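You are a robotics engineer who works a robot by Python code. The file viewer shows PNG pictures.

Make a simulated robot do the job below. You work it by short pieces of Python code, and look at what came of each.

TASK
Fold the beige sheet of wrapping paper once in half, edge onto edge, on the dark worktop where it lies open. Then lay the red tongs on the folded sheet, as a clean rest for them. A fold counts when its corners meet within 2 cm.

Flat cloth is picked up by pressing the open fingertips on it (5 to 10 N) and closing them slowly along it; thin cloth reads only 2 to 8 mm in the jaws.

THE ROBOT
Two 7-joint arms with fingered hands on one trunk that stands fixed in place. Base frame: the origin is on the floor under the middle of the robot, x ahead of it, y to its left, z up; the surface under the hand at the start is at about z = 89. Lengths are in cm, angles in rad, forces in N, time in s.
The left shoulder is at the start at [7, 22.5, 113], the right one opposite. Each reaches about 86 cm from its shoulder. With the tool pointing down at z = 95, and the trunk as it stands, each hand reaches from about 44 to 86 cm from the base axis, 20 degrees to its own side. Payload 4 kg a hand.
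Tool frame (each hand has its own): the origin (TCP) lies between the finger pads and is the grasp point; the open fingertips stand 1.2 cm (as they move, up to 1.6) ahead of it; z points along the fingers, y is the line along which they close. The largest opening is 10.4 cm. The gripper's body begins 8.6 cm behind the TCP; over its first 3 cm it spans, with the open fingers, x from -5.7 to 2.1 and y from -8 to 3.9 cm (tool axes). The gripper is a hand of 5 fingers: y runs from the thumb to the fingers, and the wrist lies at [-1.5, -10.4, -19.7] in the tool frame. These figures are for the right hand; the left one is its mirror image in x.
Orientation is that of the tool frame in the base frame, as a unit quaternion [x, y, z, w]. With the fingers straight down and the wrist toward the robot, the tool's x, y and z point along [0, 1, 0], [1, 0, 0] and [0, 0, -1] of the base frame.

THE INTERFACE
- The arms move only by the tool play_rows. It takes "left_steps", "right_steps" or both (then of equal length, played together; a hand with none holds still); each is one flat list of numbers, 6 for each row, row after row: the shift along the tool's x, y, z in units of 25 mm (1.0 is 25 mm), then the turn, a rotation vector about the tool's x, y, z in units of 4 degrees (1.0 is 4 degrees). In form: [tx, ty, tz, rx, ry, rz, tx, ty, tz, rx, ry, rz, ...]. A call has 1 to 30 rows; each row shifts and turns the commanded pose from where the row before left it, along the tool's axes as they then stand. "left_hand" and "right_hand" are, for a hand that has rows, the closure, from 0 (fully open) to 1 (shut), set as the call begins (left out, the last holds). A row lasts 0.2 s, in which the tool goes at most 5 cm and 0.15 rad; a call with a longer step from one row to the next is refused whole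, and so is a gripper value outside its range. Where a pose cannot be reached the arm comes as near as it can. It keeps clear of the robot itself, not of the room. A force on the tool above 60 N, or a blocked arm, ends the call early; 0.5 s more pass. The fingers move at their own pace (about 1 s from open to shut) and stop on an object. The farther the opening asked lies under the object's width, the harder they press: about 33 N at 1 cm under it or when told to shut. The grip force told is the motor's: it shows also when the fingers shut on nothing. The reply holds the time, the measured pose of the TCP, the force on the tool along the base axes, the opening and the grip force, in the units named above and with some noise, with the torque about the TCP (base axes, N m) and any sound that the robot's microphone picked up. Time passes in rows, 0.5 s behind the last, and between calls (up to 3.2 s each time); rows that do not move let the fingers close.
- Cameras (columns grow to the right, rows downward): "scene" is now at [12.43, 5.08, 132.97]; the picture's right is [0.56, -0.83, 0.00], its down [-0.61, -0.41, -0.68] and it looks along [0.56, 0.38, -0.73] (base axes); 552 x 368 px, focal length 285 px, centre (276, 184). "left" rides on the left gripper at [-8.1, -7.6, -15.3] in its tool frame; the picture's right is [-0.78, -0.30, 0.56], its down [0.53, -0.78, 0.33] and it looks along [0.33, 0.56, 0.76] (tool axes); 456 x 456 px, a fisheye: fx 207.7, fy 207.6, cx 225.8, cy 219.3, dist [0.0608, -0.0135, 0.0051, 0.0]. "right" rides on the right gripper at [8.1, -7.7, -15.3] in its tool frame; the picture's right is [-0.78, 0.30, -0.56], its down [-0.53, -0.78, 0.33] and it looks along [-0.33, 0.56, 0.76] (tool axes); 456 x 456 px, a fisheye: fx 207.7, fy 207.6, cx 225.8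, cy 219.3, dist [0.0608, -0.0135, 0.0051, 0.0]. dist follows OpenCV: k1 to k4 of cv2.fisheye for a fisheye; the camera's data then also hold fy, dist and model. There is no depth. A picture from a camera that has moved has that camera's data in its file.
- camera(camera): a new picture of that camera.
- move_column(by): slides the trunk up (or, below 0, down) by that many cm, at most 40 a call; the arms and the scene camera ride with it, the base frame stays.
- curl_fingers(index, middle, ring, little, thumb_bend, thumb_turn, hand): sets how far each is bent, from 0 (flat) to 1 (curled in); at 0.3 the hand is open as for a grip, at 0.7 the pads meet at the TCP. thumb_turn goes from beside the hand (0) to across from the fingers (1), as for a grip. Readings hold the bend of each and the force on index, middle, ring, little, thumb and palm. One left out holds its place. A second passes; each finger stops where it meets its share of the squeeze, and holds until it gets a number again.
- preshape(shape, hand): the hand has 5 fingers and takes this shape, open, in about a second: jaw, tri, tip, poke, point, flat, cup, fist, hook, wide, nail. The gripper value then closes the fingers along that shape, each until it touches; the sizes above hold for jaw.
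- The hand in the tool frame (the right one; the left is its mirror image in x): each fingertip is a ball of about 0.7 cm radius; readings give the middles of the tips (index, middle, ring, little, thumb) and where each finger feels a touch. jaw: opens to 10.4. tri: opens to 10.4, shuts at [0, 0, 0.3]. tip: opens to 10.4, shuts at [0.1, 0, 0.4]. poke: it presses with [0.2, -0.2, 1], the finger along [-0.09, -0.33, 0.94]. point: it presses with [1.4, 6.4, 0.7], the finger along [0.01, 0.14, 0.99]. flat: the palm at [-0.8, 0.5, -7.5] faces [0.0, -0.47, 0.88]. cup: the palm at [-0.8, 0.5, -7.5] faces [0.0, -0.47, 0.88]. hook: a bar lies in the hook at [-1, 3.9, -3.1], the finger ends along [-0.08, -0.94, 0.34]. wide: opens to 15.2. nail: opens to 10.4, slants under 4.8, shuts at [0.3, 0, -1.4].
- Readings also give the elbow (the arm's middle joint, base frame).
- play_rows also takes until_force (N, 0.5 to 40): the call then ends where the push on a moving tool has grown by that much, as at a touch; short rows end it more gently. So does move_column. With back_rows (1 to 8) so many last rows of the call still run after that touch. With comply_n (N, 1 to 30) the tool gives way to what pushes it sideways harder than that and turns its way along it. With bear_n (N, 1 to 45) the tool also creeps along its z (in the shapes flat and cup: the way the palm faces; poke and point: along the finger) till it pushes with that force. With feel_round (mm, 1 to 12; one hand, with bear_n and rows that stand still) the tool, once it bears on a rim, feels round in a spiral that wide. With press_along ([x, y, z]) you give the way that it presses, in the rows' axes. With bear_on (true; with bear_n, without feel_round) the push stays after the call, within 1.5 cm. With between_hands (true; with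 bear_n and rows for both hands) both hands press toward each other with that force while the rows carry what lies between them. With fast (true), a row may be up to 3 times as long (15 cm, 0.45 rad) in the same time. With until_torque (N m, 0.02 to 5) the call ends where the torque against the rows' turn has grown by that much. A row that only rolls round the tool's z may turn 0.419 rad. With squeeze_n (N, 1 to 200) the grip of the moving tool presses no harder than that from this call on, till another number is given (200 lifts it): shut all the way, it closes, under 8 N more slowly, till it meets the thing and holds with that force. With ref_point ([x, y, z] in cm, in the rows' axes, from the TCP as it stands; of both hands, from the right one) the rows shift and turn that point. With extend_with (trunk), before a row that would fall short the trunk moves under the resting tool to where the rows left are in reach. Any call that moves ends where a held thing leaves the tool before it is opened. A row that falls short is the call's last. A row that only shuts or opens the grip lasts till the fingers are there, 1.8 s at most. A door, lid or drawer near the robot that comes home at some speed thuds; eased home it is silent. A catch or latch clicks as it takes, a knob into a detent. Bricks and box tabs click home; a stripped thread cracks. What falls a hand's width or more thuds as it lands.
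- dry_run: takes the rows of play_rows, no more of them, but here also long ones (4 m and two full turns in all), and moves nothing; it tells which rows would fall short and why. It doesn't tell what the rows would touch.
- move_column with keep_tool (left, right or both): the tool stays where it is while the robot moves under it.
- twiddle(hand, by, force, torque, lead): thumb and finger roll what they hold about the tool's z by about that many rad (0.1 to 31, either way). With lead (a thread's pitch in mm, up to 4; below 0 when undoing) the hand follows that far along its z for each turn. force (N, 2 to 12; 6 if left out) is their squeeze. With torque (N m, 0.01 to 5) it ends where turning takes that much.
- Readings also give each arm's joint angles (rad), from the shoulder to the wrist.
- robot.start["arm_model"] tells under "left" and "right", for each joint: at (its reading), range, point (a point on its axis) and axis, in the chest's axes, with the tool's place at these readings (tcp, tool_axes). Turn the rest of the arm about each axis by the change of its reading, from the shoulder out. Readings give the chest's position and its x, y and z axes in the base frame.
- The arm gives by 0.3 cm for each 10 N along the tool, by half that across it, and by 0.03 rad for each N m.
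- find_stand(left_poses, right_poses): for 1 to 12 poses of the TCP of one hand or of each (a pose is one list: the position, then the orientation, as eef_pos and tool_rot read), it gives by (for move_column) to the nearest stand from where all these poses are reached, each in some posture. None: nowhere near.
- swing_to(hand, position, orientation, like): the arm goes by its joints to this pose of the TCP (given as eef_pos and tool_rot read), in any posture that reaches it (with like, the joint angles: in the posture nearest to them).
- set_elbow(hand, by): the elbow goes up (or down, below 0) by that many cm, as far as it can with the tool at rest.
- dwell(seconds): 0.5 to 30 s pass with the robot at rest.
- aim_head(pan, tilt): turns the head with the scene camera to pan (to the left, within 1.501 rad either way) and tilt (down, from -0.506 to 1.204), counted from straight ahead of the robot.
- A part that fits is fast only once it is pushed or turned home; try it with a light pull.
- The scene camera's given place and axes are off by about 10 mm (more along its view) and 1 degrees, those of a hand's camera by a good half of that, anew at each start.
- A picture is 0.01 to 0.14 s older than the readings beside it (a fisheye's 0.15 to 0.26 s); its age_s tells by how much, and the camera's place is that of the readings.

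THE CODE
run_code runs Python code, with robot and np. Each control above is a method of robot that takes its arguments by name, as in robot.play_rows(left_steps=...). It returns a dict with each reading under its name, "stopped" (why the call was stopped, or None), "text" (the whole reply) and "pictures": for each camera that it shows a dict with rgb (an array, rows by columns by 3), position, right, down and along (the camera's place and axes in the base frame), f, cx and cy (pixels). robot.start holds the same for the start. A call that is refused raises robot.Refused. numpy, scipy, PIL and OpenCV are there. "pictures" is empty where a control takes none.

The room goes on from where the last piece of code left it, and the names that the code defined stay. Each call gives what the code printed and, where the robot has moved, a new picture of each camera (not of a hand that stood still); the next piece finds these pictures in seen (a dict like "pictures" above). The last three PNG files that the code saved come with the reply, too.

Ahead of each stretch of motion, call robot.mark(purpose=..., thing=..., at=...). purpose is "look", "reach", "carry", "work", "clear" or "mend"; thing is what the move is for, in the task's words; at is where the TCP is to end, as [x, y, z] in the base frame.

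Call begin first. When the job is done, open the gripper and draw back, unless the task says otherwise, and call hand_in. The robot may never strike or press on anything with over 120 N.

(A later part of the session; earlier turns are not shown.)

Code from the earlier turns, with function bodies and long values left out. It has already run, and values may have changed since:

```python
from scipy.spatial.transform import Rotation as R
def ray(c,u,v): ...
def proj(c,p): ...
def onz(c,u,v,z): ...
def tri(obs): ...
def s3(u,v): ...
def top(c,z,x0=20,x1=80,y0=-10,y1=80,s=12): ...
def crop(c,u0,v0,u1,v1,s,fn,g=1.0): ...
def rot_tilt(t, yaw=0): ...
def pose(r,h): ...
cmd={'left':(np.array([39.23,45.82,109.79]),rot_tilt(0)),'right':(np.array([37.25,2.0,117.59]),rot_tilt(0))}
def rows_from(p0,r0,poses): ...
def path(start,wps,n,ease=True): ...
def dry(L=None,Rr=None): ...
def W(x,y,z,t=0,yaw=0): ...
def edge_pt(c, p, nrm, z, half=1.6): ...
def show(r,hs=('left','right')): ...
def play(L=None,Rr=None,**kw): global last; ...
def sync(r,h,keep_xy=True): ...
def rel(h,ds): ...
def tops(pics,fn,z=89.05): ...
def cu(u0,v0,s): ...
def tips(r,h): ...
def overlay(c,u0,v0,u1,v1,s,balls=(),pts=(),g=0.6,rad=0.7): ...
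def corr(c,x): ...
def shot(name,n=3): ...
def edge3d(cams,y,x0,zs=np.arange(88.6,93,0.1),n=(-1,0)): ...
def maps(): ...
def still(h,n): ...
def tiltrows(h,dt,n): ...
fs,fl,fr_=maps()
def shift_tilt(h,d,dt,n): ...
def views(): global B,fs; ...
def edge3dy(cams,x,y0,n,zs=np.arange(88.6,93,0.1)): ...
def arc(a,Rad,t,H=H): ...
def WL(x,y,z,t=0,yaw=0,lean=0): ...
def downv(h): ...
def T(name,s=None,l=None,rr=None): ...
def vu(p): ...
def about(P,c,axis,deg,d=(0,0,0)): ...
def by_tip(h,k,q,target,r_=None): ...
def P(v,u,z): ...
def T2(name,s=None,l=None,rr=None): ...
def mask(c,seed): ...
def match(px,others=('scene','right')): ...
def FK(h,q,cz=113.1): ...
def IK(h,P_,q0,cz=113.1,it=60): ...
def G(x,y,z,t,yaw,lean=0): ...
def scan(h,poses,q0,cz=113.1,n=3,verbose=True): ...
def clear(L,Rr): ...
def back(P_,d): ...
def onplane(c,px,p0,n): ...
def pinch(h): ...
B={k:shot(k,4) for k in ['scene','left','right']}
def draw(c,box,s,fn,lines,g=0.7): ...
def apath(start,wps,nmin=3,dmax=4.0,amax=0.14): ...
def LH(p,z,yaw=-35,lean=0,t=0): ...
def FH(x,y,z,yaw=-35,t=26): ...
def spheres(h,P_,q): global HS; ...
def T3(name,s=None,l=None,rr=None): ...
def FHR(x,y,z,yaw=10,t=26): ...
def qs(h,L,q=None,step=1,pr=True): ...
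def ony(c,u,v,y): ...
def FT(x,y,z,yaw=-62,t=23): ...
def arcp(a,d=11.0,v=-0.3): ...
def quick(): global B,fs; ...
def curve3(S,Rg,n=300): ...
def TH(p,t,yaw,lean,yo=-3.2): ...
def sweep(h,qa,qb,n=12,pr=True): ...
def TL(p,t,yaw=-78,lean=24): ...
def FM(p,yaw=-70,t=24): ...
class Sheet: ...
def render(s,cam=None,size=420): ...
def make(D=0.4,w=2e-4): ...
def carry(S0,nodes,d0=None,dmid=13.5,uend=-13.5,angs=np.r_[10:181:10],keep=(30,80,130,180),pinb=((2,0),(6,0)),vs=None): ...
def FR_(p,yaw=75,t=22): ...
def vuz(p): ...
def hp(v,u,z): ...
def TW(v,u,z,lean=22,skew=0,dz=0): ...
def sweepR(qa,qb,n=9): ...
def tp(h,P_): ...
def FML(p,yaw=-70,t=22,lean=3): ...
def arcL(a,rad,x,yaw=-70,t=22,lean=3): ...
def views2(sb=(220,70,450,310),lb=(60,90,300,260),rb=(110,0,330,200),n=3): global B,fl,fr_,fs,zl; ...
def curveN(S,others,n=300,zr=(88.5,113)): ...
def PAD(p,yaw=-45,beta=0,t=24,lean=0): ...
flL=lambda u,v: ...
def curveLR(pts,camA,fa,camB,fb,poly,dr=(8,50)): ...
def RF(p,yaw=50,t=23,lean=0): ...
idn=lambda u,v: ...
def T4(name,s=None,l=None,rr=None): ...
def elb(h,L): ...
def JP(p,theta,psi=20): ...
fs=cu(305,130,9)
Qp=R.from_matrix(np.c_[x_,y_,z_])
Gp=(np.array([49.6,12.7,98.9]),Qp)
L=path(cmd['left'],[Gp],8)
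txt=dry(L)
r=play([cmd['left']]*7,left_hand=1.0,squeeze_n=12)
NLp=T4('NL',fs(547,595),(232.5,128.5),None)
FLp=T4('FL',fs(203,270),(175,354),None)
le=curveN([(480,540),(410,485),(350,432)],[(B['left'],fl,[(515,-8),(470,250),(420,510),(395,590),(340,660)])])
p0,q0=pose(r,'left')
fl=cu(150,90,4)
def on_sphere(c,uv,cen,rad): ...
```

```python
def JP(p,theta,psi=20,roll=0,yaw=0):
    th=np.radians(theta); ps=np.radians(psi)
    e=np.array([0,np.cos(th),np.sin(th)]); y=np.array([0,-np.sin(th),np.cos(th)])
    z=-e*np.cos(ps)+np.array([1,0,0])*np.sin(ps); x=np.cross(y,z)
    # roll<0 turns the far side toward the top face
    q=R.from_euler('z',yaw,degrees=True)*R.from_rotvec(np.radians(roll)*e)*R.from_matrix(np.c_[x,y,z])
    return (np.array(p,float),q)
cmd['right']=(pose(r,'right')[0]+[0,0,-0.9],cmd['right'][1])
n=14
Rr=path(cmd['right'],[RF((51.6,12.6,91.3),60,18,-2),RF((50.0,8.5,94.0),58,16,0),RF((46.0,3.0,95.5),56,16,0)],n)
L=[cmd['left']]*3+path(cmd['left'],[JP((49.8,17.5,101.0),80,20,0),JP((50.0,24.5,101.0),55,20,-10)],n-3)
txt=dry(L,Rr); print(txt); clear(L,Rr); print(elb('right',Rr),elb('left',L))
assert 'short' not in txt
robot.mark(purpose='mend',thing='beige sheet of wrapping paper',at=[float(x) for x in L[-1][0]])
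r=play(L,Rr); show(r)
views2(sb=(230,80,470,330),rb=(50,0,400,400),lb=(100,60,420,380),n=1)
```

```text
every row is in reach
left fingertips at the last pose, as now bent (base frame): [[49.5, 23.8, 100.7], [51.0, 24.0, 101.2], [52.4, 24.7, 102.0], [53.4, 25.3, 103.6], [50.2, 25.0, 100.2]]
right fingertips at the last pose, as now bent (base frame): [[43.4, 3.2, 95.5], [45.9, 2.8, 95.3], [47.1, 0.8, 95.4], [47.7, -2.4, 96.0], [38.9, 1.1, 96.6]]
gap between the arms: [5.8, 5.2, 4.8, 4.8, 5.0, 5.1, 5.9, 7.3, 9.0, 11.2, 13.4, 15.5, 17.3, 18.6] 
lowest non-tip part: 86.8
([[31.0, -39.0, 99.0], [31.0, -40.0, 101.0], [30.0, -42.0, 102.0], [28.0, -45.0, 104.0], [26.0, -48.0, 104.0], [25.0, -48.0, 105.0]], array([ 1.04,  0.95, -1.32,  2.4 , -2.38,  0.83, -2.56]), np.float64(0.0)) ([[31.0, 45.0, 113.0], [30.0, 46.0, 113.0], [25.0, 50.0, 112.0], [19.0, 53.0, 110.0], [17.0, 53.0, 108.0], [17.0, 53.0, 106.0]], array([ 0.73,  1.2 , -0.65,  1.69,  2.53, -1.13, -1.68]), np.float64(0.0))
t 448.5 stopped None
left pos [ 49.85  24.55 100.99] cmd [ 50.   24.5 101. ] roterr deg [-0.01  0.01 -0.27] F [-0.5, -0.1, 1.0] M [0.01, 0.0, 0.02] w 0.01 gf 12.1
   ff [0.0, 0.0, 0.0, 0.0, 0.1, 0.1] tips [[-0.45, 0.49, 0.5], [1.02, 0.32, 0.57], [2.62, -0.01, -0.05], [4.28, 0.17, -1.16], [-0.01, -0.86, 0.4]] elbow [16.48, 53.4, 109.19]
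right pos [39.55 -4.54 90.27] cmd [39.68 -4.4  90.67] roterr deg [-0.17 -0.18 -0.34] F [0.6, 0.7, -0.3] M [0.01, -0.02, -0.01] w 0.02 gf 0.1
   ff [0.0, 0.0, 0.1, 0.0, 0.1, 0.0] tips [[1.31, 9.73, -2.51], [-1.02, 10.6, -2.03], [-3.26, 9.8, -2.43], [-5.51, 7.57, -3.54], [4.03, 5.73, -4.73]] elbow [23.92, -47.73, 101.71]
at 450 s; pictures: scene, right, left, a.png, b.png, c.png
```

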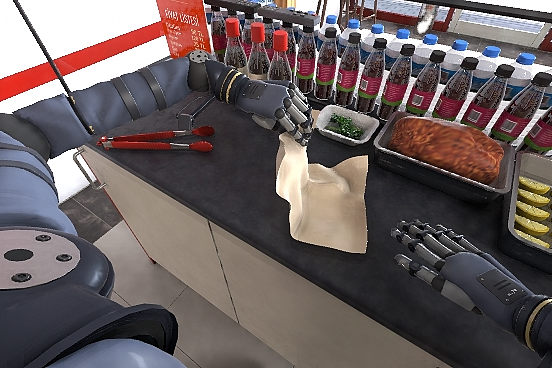

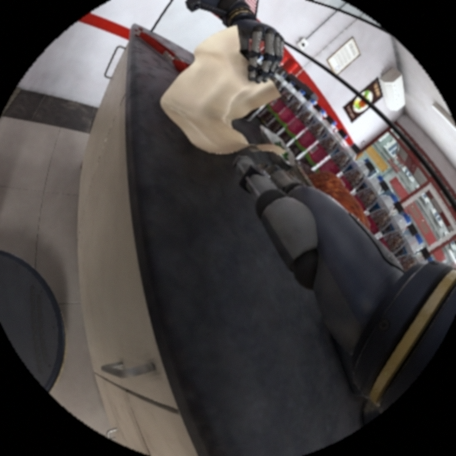

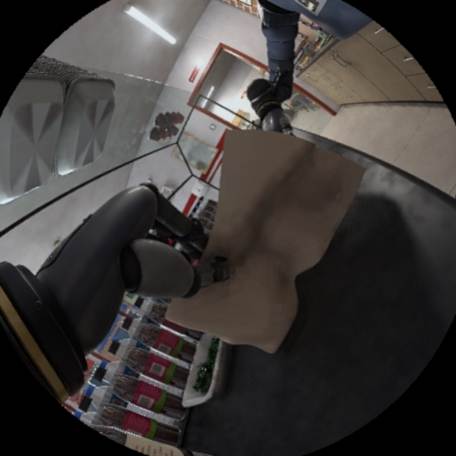

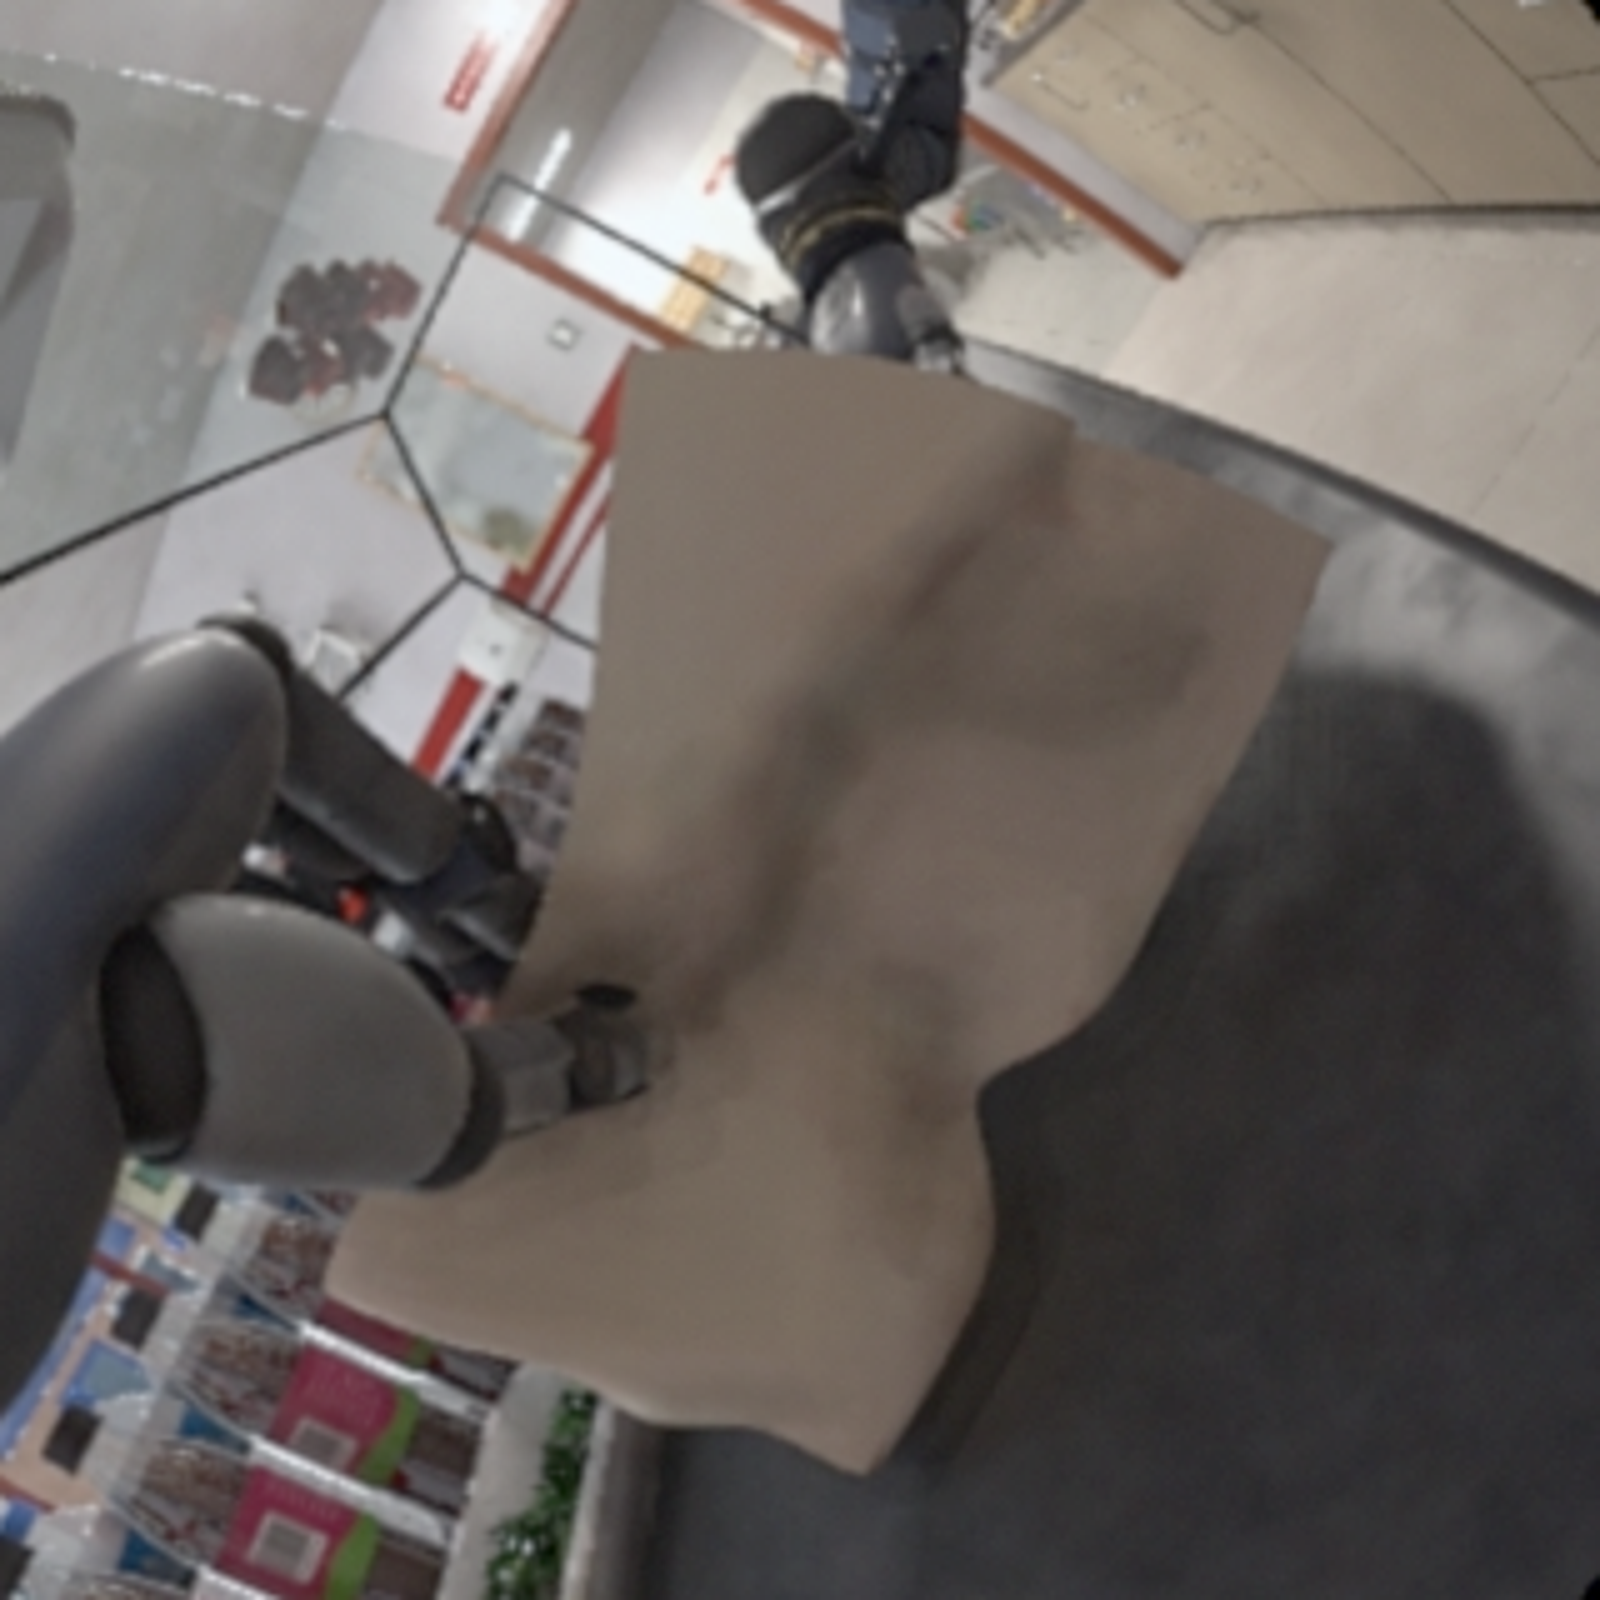

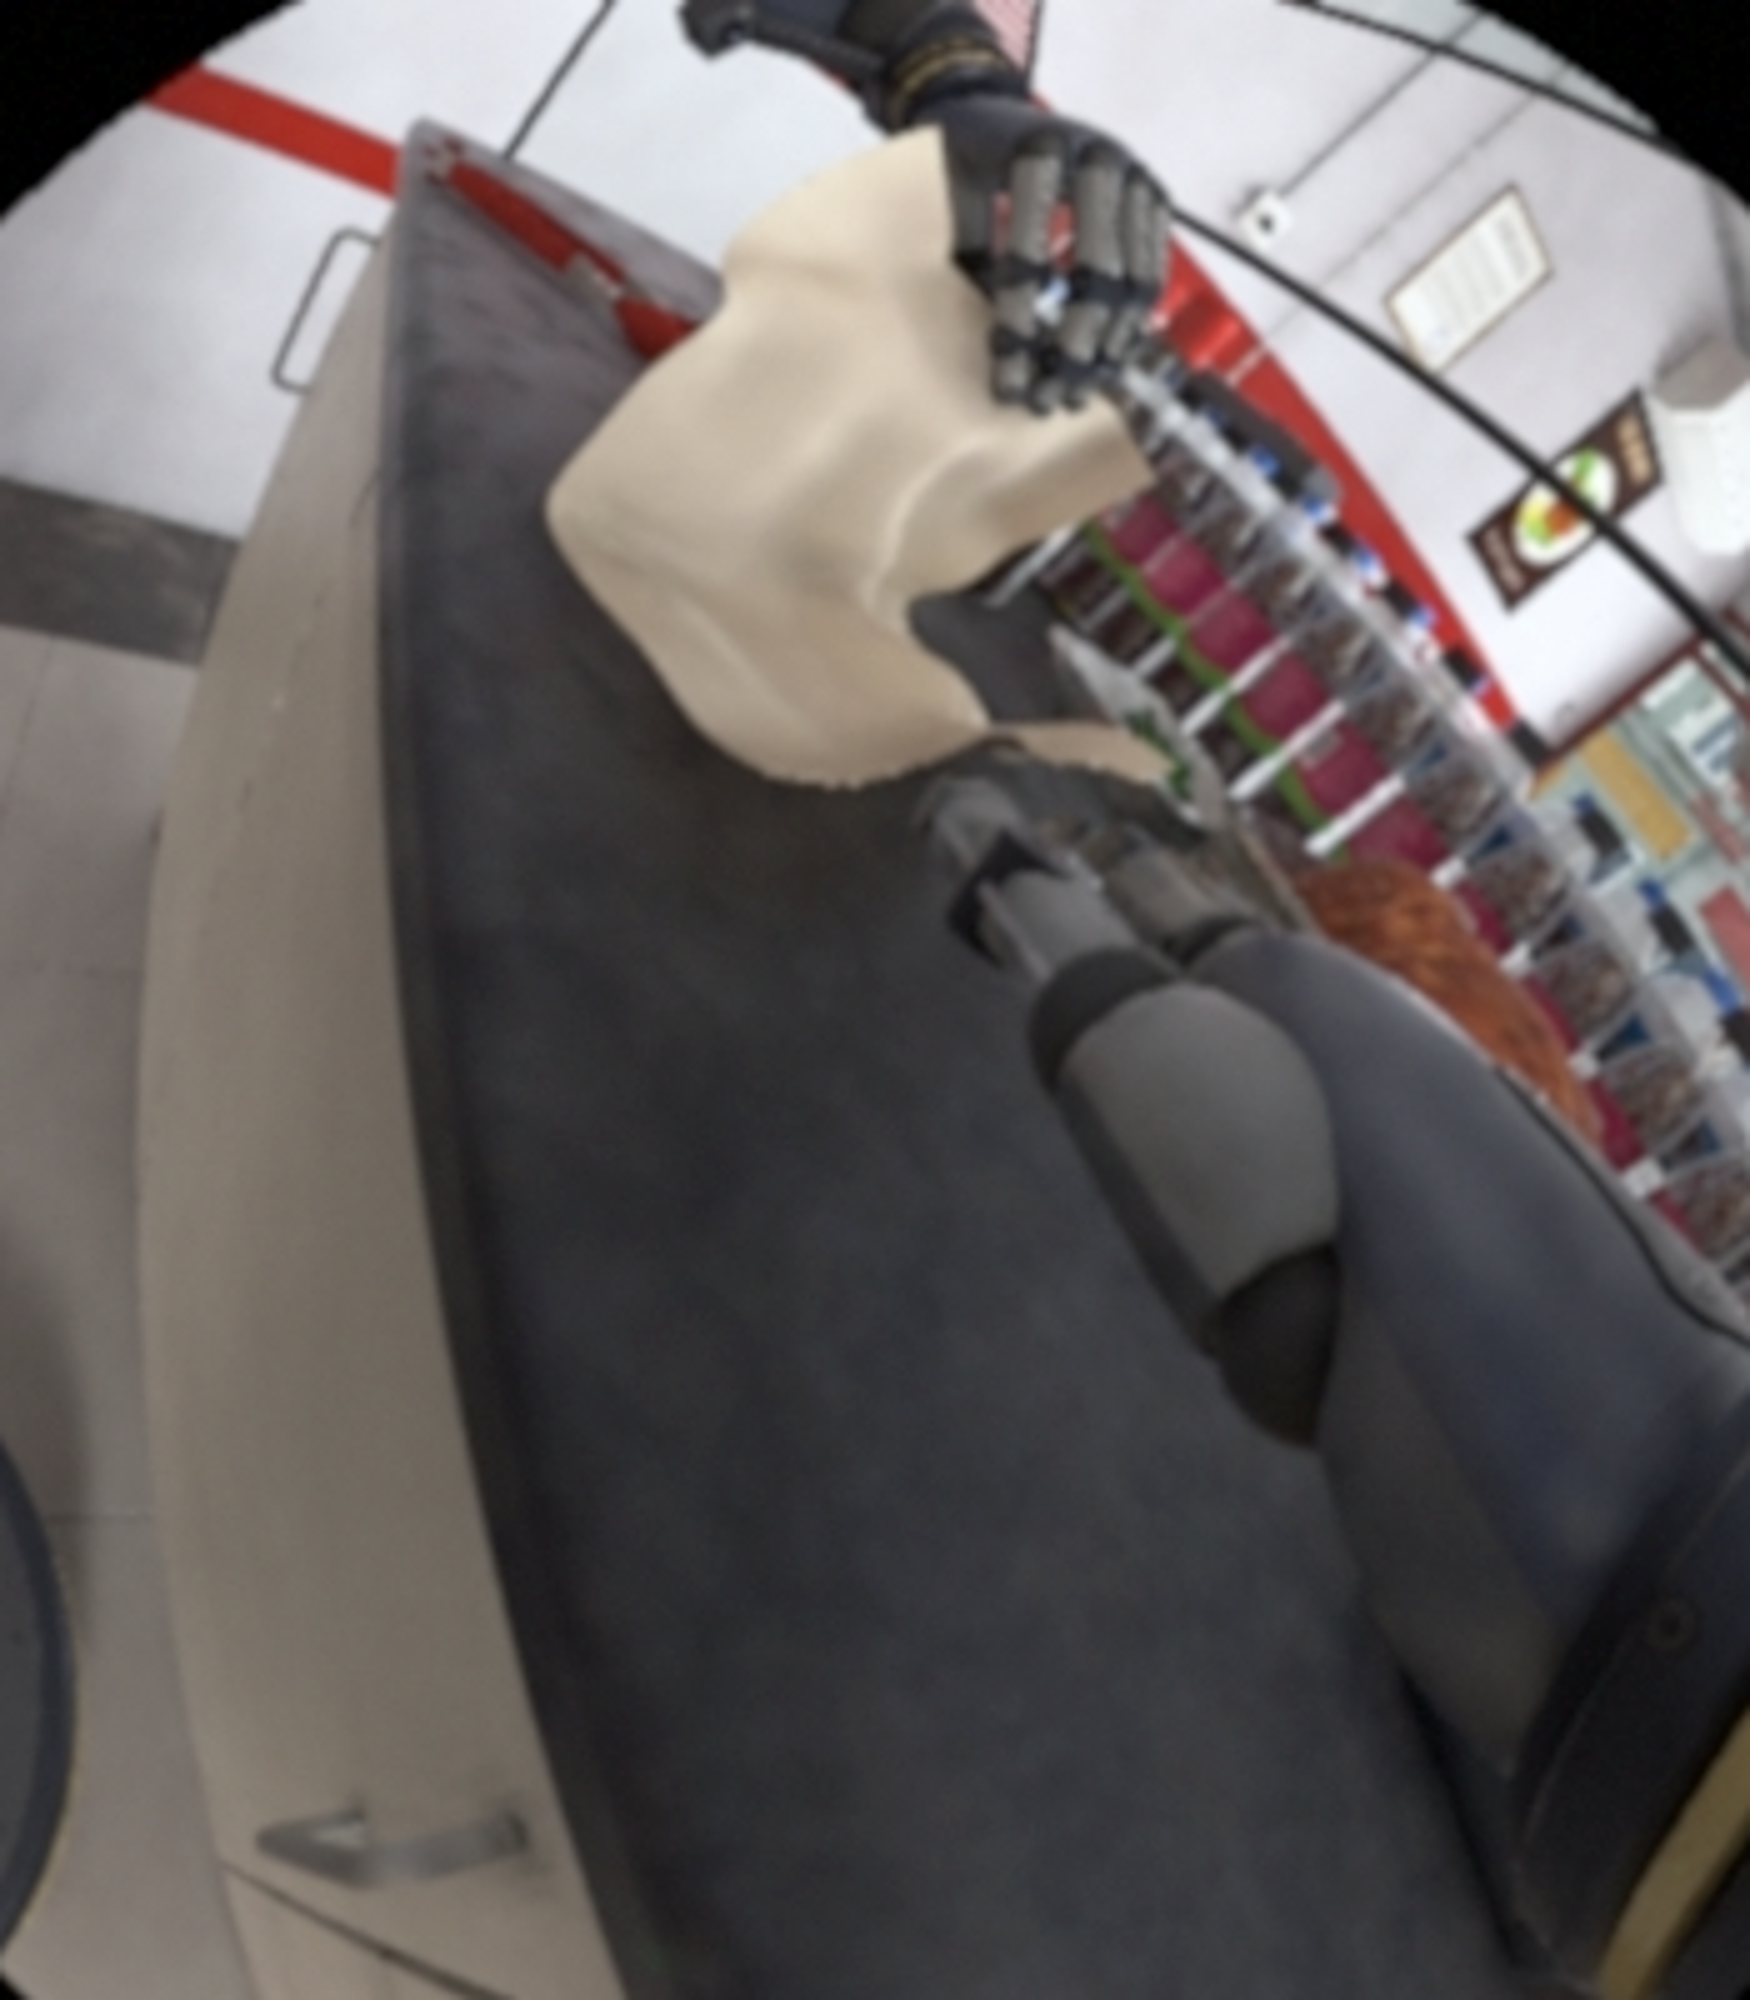

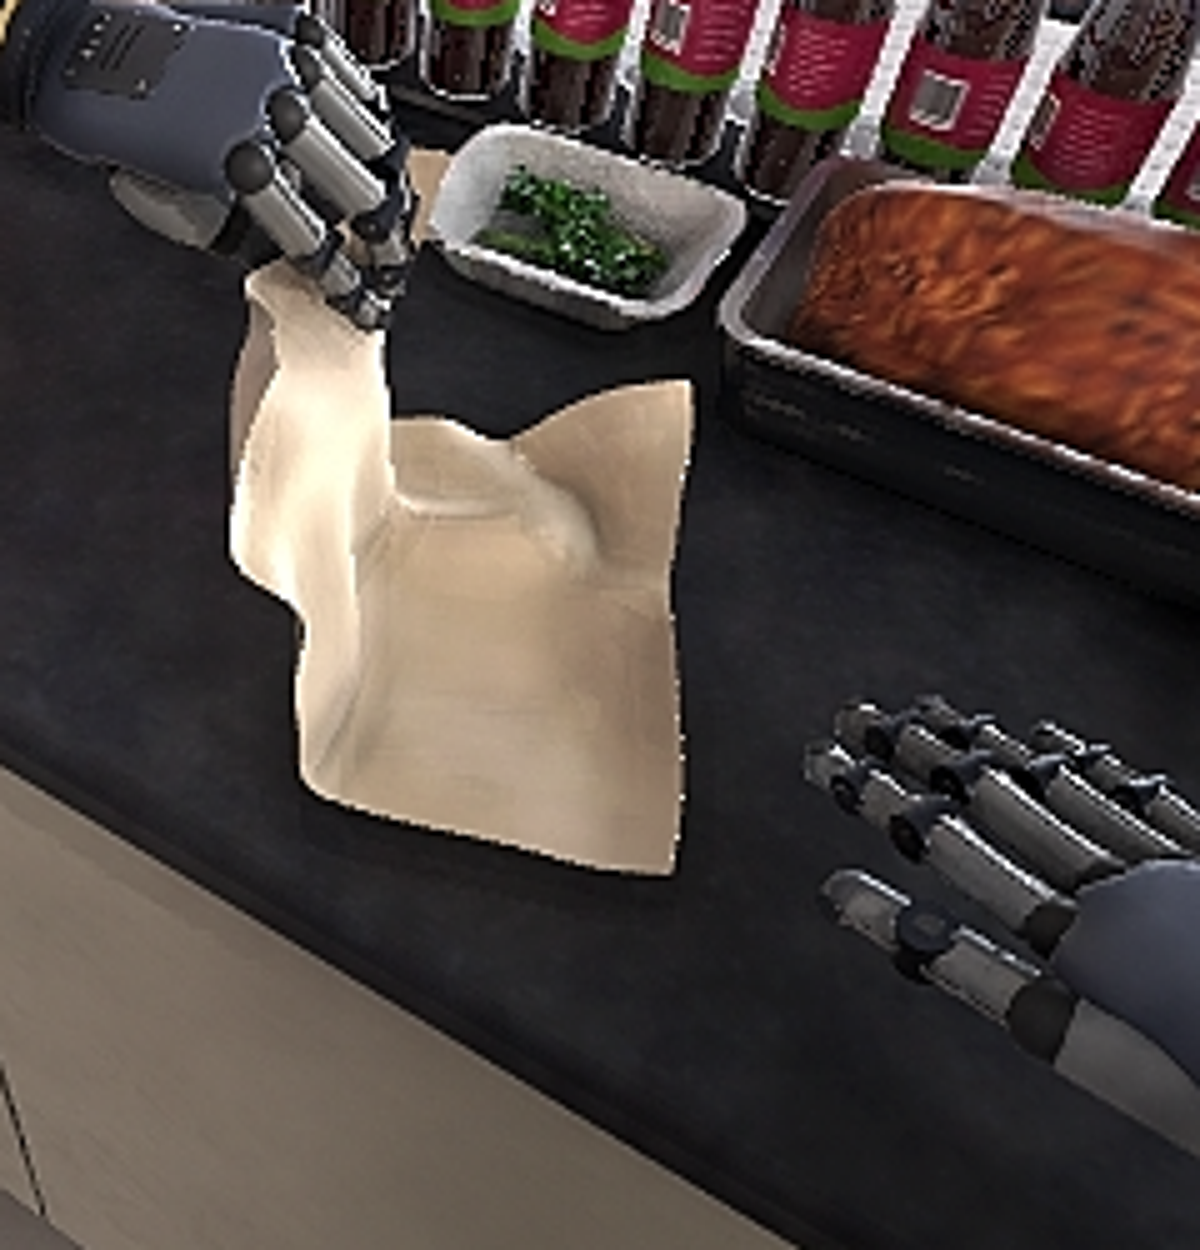

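```python
p0,q0=pose(r,'left')
NLp=T3('NL',(275,340),(635,348),(938,125))
FLp=T3('FL',(450,152),(330,1290),(1157,478))
FRp=T3('FR',(693,381),None,(1170,780))
print('NR',np.round(onz(B['scene'],*fs(674,874),89.3),1))
T3('near bend',(305,785),(1335,545),(548,510))
rp=[(548,510),(620,620),(690,720),(770,775),(850,785),(930,765),(985,735),(1050,750),(1170,780)]
base=curveN([(400,822),(540,855),(674,874),(683,780),(678,680),(668,600),(685,480)],[(B['right'],fr_,rp)])
print('far edge')
far=curveN([(620,390),(550,418),(510,442),(440,418),(395,420)],[(B['right'],fr_,[(1170,780),(1100,725),(990,725),(970,690),(915,630),(912,600),(970,585),(1020,545),(1157,478)])])
curveLR([(1157,478),(1020,545),(970,585),(912,600),(915,630)],B['right'],fr_,B['left'],fl,[(330,1290),(560,1370),(650,1420),(750,1430),(865,1472),(940,1340),(990,1230)],dr=(20,55))
print('near edge')
near=curveN([(245,450),(232,550),(300,610),(297,700)],[(B['right'],fr_,[(938,125),(810,180),(730,250),(720,310),(640,375),(548,510)])])
for nm_,p in [('NL',NLp),('FL',FLp)]: print(nm_,np.round(q0.inv().apply(p-p0),1))
```

```text
NL [ 40.4  22.6 105.9] err 6.3
FL [ 59.7  25.9 101.9] err 1.9
FR [60.2 13.9 94.4] err 0.1
NR [41.1  5.9 89.3]
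near bend [35.9 17.9 91.6] err 1.6
(400, 822) [35.9 14.4 92.2] [0.2]
(540, 855) [37.4  9.9 92.2] [0.1]
(674, 874) [38.5  5.8 93.2] [0.]
(683, 780) [41.9  6.9 93.4] [0.1]
(678, 680) [45.   8.5 94.4] [0.1]
(668, 600) [48.2 10.2 94.4] [0.1]
(685, 480) [54.3 11.9 94.5] [0.1]
far edge
(620, 390) [58.6 16.4 93.9] [0.1]
(550, 418) [57.9 18.9 91.5] [0.2]
(510, 442) [56.7 20.1 90.4] [0.1]
(440, 418) [52.7 21.9 94. ] [0.1]
(395, 420) [55.2 25.1 90.3] [0.1]
(1157, 478) [ 59.8  25.8 101.9] 0.2 scene px [154. 293.]
(1020, 545) [57.7 26.8 95.7] 0.2 scene px [ 96. 432.]
(970, 585) [57.1 26.7 92.9] 0.1 scene px [ 86. 489.]
(912, 600) [55.8 27.5 90.7] 0.2 scene px [ 54. 534.]
(915, 630) [56.7 27.  89.6] 0.1 scene px [ 71. 544.]
near edge
(245, 450) [ 38.9  22.6 103. ] [0.2]
(232, 550) [38.6 22.9 98.4] [0.]
(300, 610) [37.1 19.3 99. ] [0.]
(297, 700) [36.5 18.9 95.1] [0.]
NL [-7.   6.  -5.7]
FL [ 9.5 -2.3  1.8]
at 450 s; pictures: none, as the robot has not moved
```

```python
V20=np.array([np.cos(np.radians(22)),np.sin(np.radians(22)),0]); U20=np.array([-V20[1],V20[0],0])
c0=np.array([46,22.6,90.8]); c1=np.array([49.0,21.3,89.6])
Rt=R.from_euler('z',-14,degrees=True)*R.from_rotvec(np.radians(7)*V20)*R.from_rotvec(np.radians(-3)*U20)
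Tf=lambda p: c1+Rt.apply(np.array(p,float)-c0)
for nm_,p in [('NR',(38.7,5.8,92.9)),('FR',FRp),('nb',(35.9,17.9,91.6)),('fb',(56,27.3,90)),('NL',NLp),('FL',FLp),('TCP',p0)]: print(nm_,np.round(Tf(p),1))
Lt=(Tf(cmd['left'][0]),Rt*cmd['left'][1]); print(np.round(Lt[1].as_matrix().T,2))
cmd['right']=(pose(r,'right')[0],cmd['right'][1])
for yw,t in [(60,16),(66,16),(70,18)]:
    P_=RF((41.8,13.2,89.8),yw,t,2); Rr=path(cmd['right'],[P_],8); print(yw,t,elb('right',Rr),dry(None,Rr)[:60].replace('\n',' ')); print(np.round(tp('right',P_),1).tolist())
```

```text
NR [37.8  6.7 89.4]
FR [60.5  9.  92.1]
nb [38.  19.2 89.7]
fb [59.9 23.5 89.5]
NL [ 43.1  20.7 104.6]
FL [ 62.7  19.7 101.1]
TCP [ 52.9  20.9 100. ]
[[ 0.9  -0.21  0.38]
 [-0.38 -0.8   0.45]
 [ 0.21 -0.55 -0.81]]
60 16 ([[24.0, -47.0, 101.0], [26.0, -44.0, 98.0], [25.0, -39.0, 93.0], [25.0, -38.0, 92.0]], array([ 0.65,  0.56, -1.2 ,  2.29, -2.64,  1.03, -2.67]), np.float64(0.0)) every row is in reach right fingertips at the last pose, as 
[[39.2, 13.5, 90.1], [41.7, 13.2, 89.8], [43.2, 11.3, 89.9], [44.0, 8.1, 90.3], [34.7, 11.0, 91.3]]
66 16 ([[24.0, -47.0, 102.0], [26.0, -44.0, 100.0], [28.0, -41.0, 98.0], [29.0, -41.0, 98.0]], array([ 0.89,  0.64, -1.39,  2.24, -2.5 ,  0.83, -2.65]), np.float64(0.0)) every row is in reach right fingertips at the last pose, as 
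[[39.2, 13.3, 90.1], [41.7, 13.2, 89.8], [43.4, 11.5, 89.9], [44.5, 8.3, 90.3], [34.9, 10.3, 91.3]]
70 18 ([[24.0, -47.0, 102.0], [27.0, -45.0, 102.0], [30.0, -42.0, 102.0], [30.0, -42.0, 102.0]], array([ 1.04,  0.68, -1.55,  2.2 , -2.45,  0.64, -2.65]), np.float64(0.0)) every row is in reach right fingertips at the last pose, as 
[[39.2, 13.1, 90.1], [41.7, 13.2, 89.8], [43.5, 11.6, 89.9], [44.8, 8.5, 90.2], [35.1, 9.8, 91.1]]
at 450 s; pictures: scene
```

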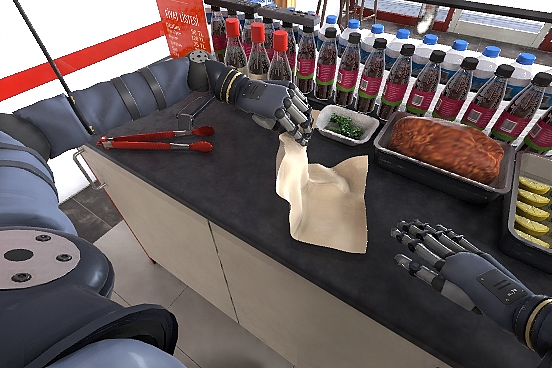

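```python
n=10
Lt2=(Lt[0]+[-0.7,0,0],Lt[1])
L=path(cmd['left'],[Lt2],n)
Rr=path(cmd['right'],[RF((44.0,6.5,95.6),63,16,1),RF((42.5,11.5,93.5),68,17,2)],n)
txt=dry(L,Rr); print(txt); clear(L,Rr); print(elb('right',Rr),elb('left',L))
assert 'short' not in txt
robot.mark(purpose='reach',thing='beige sheet of wrapping paper',at=[float(x) for x in Rr[-1][0]])
r=play(L,Rr); show(r); print(np.round(tips(r,'right'),1))
views2(sb=(250,80,450,300),rb=(90,0,370,300),lb=(100,60,420,380),n=1)
```

```text
every row is in reach
left fingertips at the last pose, as now bent (base frame): [[51.6, 20.3, 99.6], [53.0, 20.1, 100.1], [54.6, 20.3, 101.0], [55.7, 20.4, 102.6], [52.6, 21.4, 99.2]]
right fingertips at the last pose, as now bent (base frame): [[40.1, 11.4, 93.9], [42.5, 11.5, 93.7], [44.2, 9.8, 93.7], [45.4, 6.7, 94.2], [35.8, 8.4, 95.0]]
gap between the arms: [18.4, 17.6, 16.7, 15.7, 14.8, 14.0, 13.4, 13.1, 12.9, 12.8] 
lowest non-tip part: 91.7
([[24.0, -48.0, 102.0], [27.0, -47.0, 105.0], [29.0, -45.0, 105.0], [30.0, -43.0, 103.0], [30.0, -43.0, 103.0]], array([ 1.09,  0.73, -1.47,  2.27, -2.34,  0.74, -2.65]), np.float64(0.0)) ([[17.0, 53.0, 107.0], [20.0, 52.0, 106.0], [23.0, 50.0, 105.0], [24.0, 49.0, 105.0], [24.0, 49.0, 105.0]], array([ 0.99,  0.96, -0.81,  1.49,  2.35, -1.39, -1.67]), np.float64(0.0))
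t 452.8 stopped None
left pos [52.12 20.88 99.94] cmd [52.28 20.84 99.97] roterr deg [-0.1   0.23 -0.37] F [-0.1, 0.5, -0.9] M [0.0, -0.01, -0.01] w 0.01 gf 12.0
   ff [0.0, 0.1, 0.0, 0.1, 0.0, 0.1] tips [[-0.45, 0.49, 0.5], [1.02, 0.32, 0.57], [2.62, -0.01, -0.05], [4.28, 0.17, -1.16], [-0.01, -0.86, 0.4]] elbow [24.26, 49.53, 107.17]
right pos [37.8   3.08 88.9 ] cmd [37.73  3.1  88.54] roterr deg [-0.08 -0.23 -0.49] F [-0.5, 0.2, 0.3] M [0.0, 0.01, 0.0] w 0.02 gf 0.1
   ff [0.0, 0.0, 0.0, 0.1, 0.0, 0.1] tips [[1.31, 9.73, -2.51], [-1.02, 10.6, -2.03], [-3.26, 9.8, -2.43], [-5.51, 7.57, -3.54], [4.03, 5.73, -4.73]] elbow [27.75, -42.01, 98.82]
[[40.  11.4 94.2]
 [42.5 11.4 93.9]
 [44.3  9.8 94. ]
 [45.4  6.6 94.3]
 [35.8  8.3 95.2]]
at 453 s; pictures: scene, right, left, a.png, b.png, c.png
```

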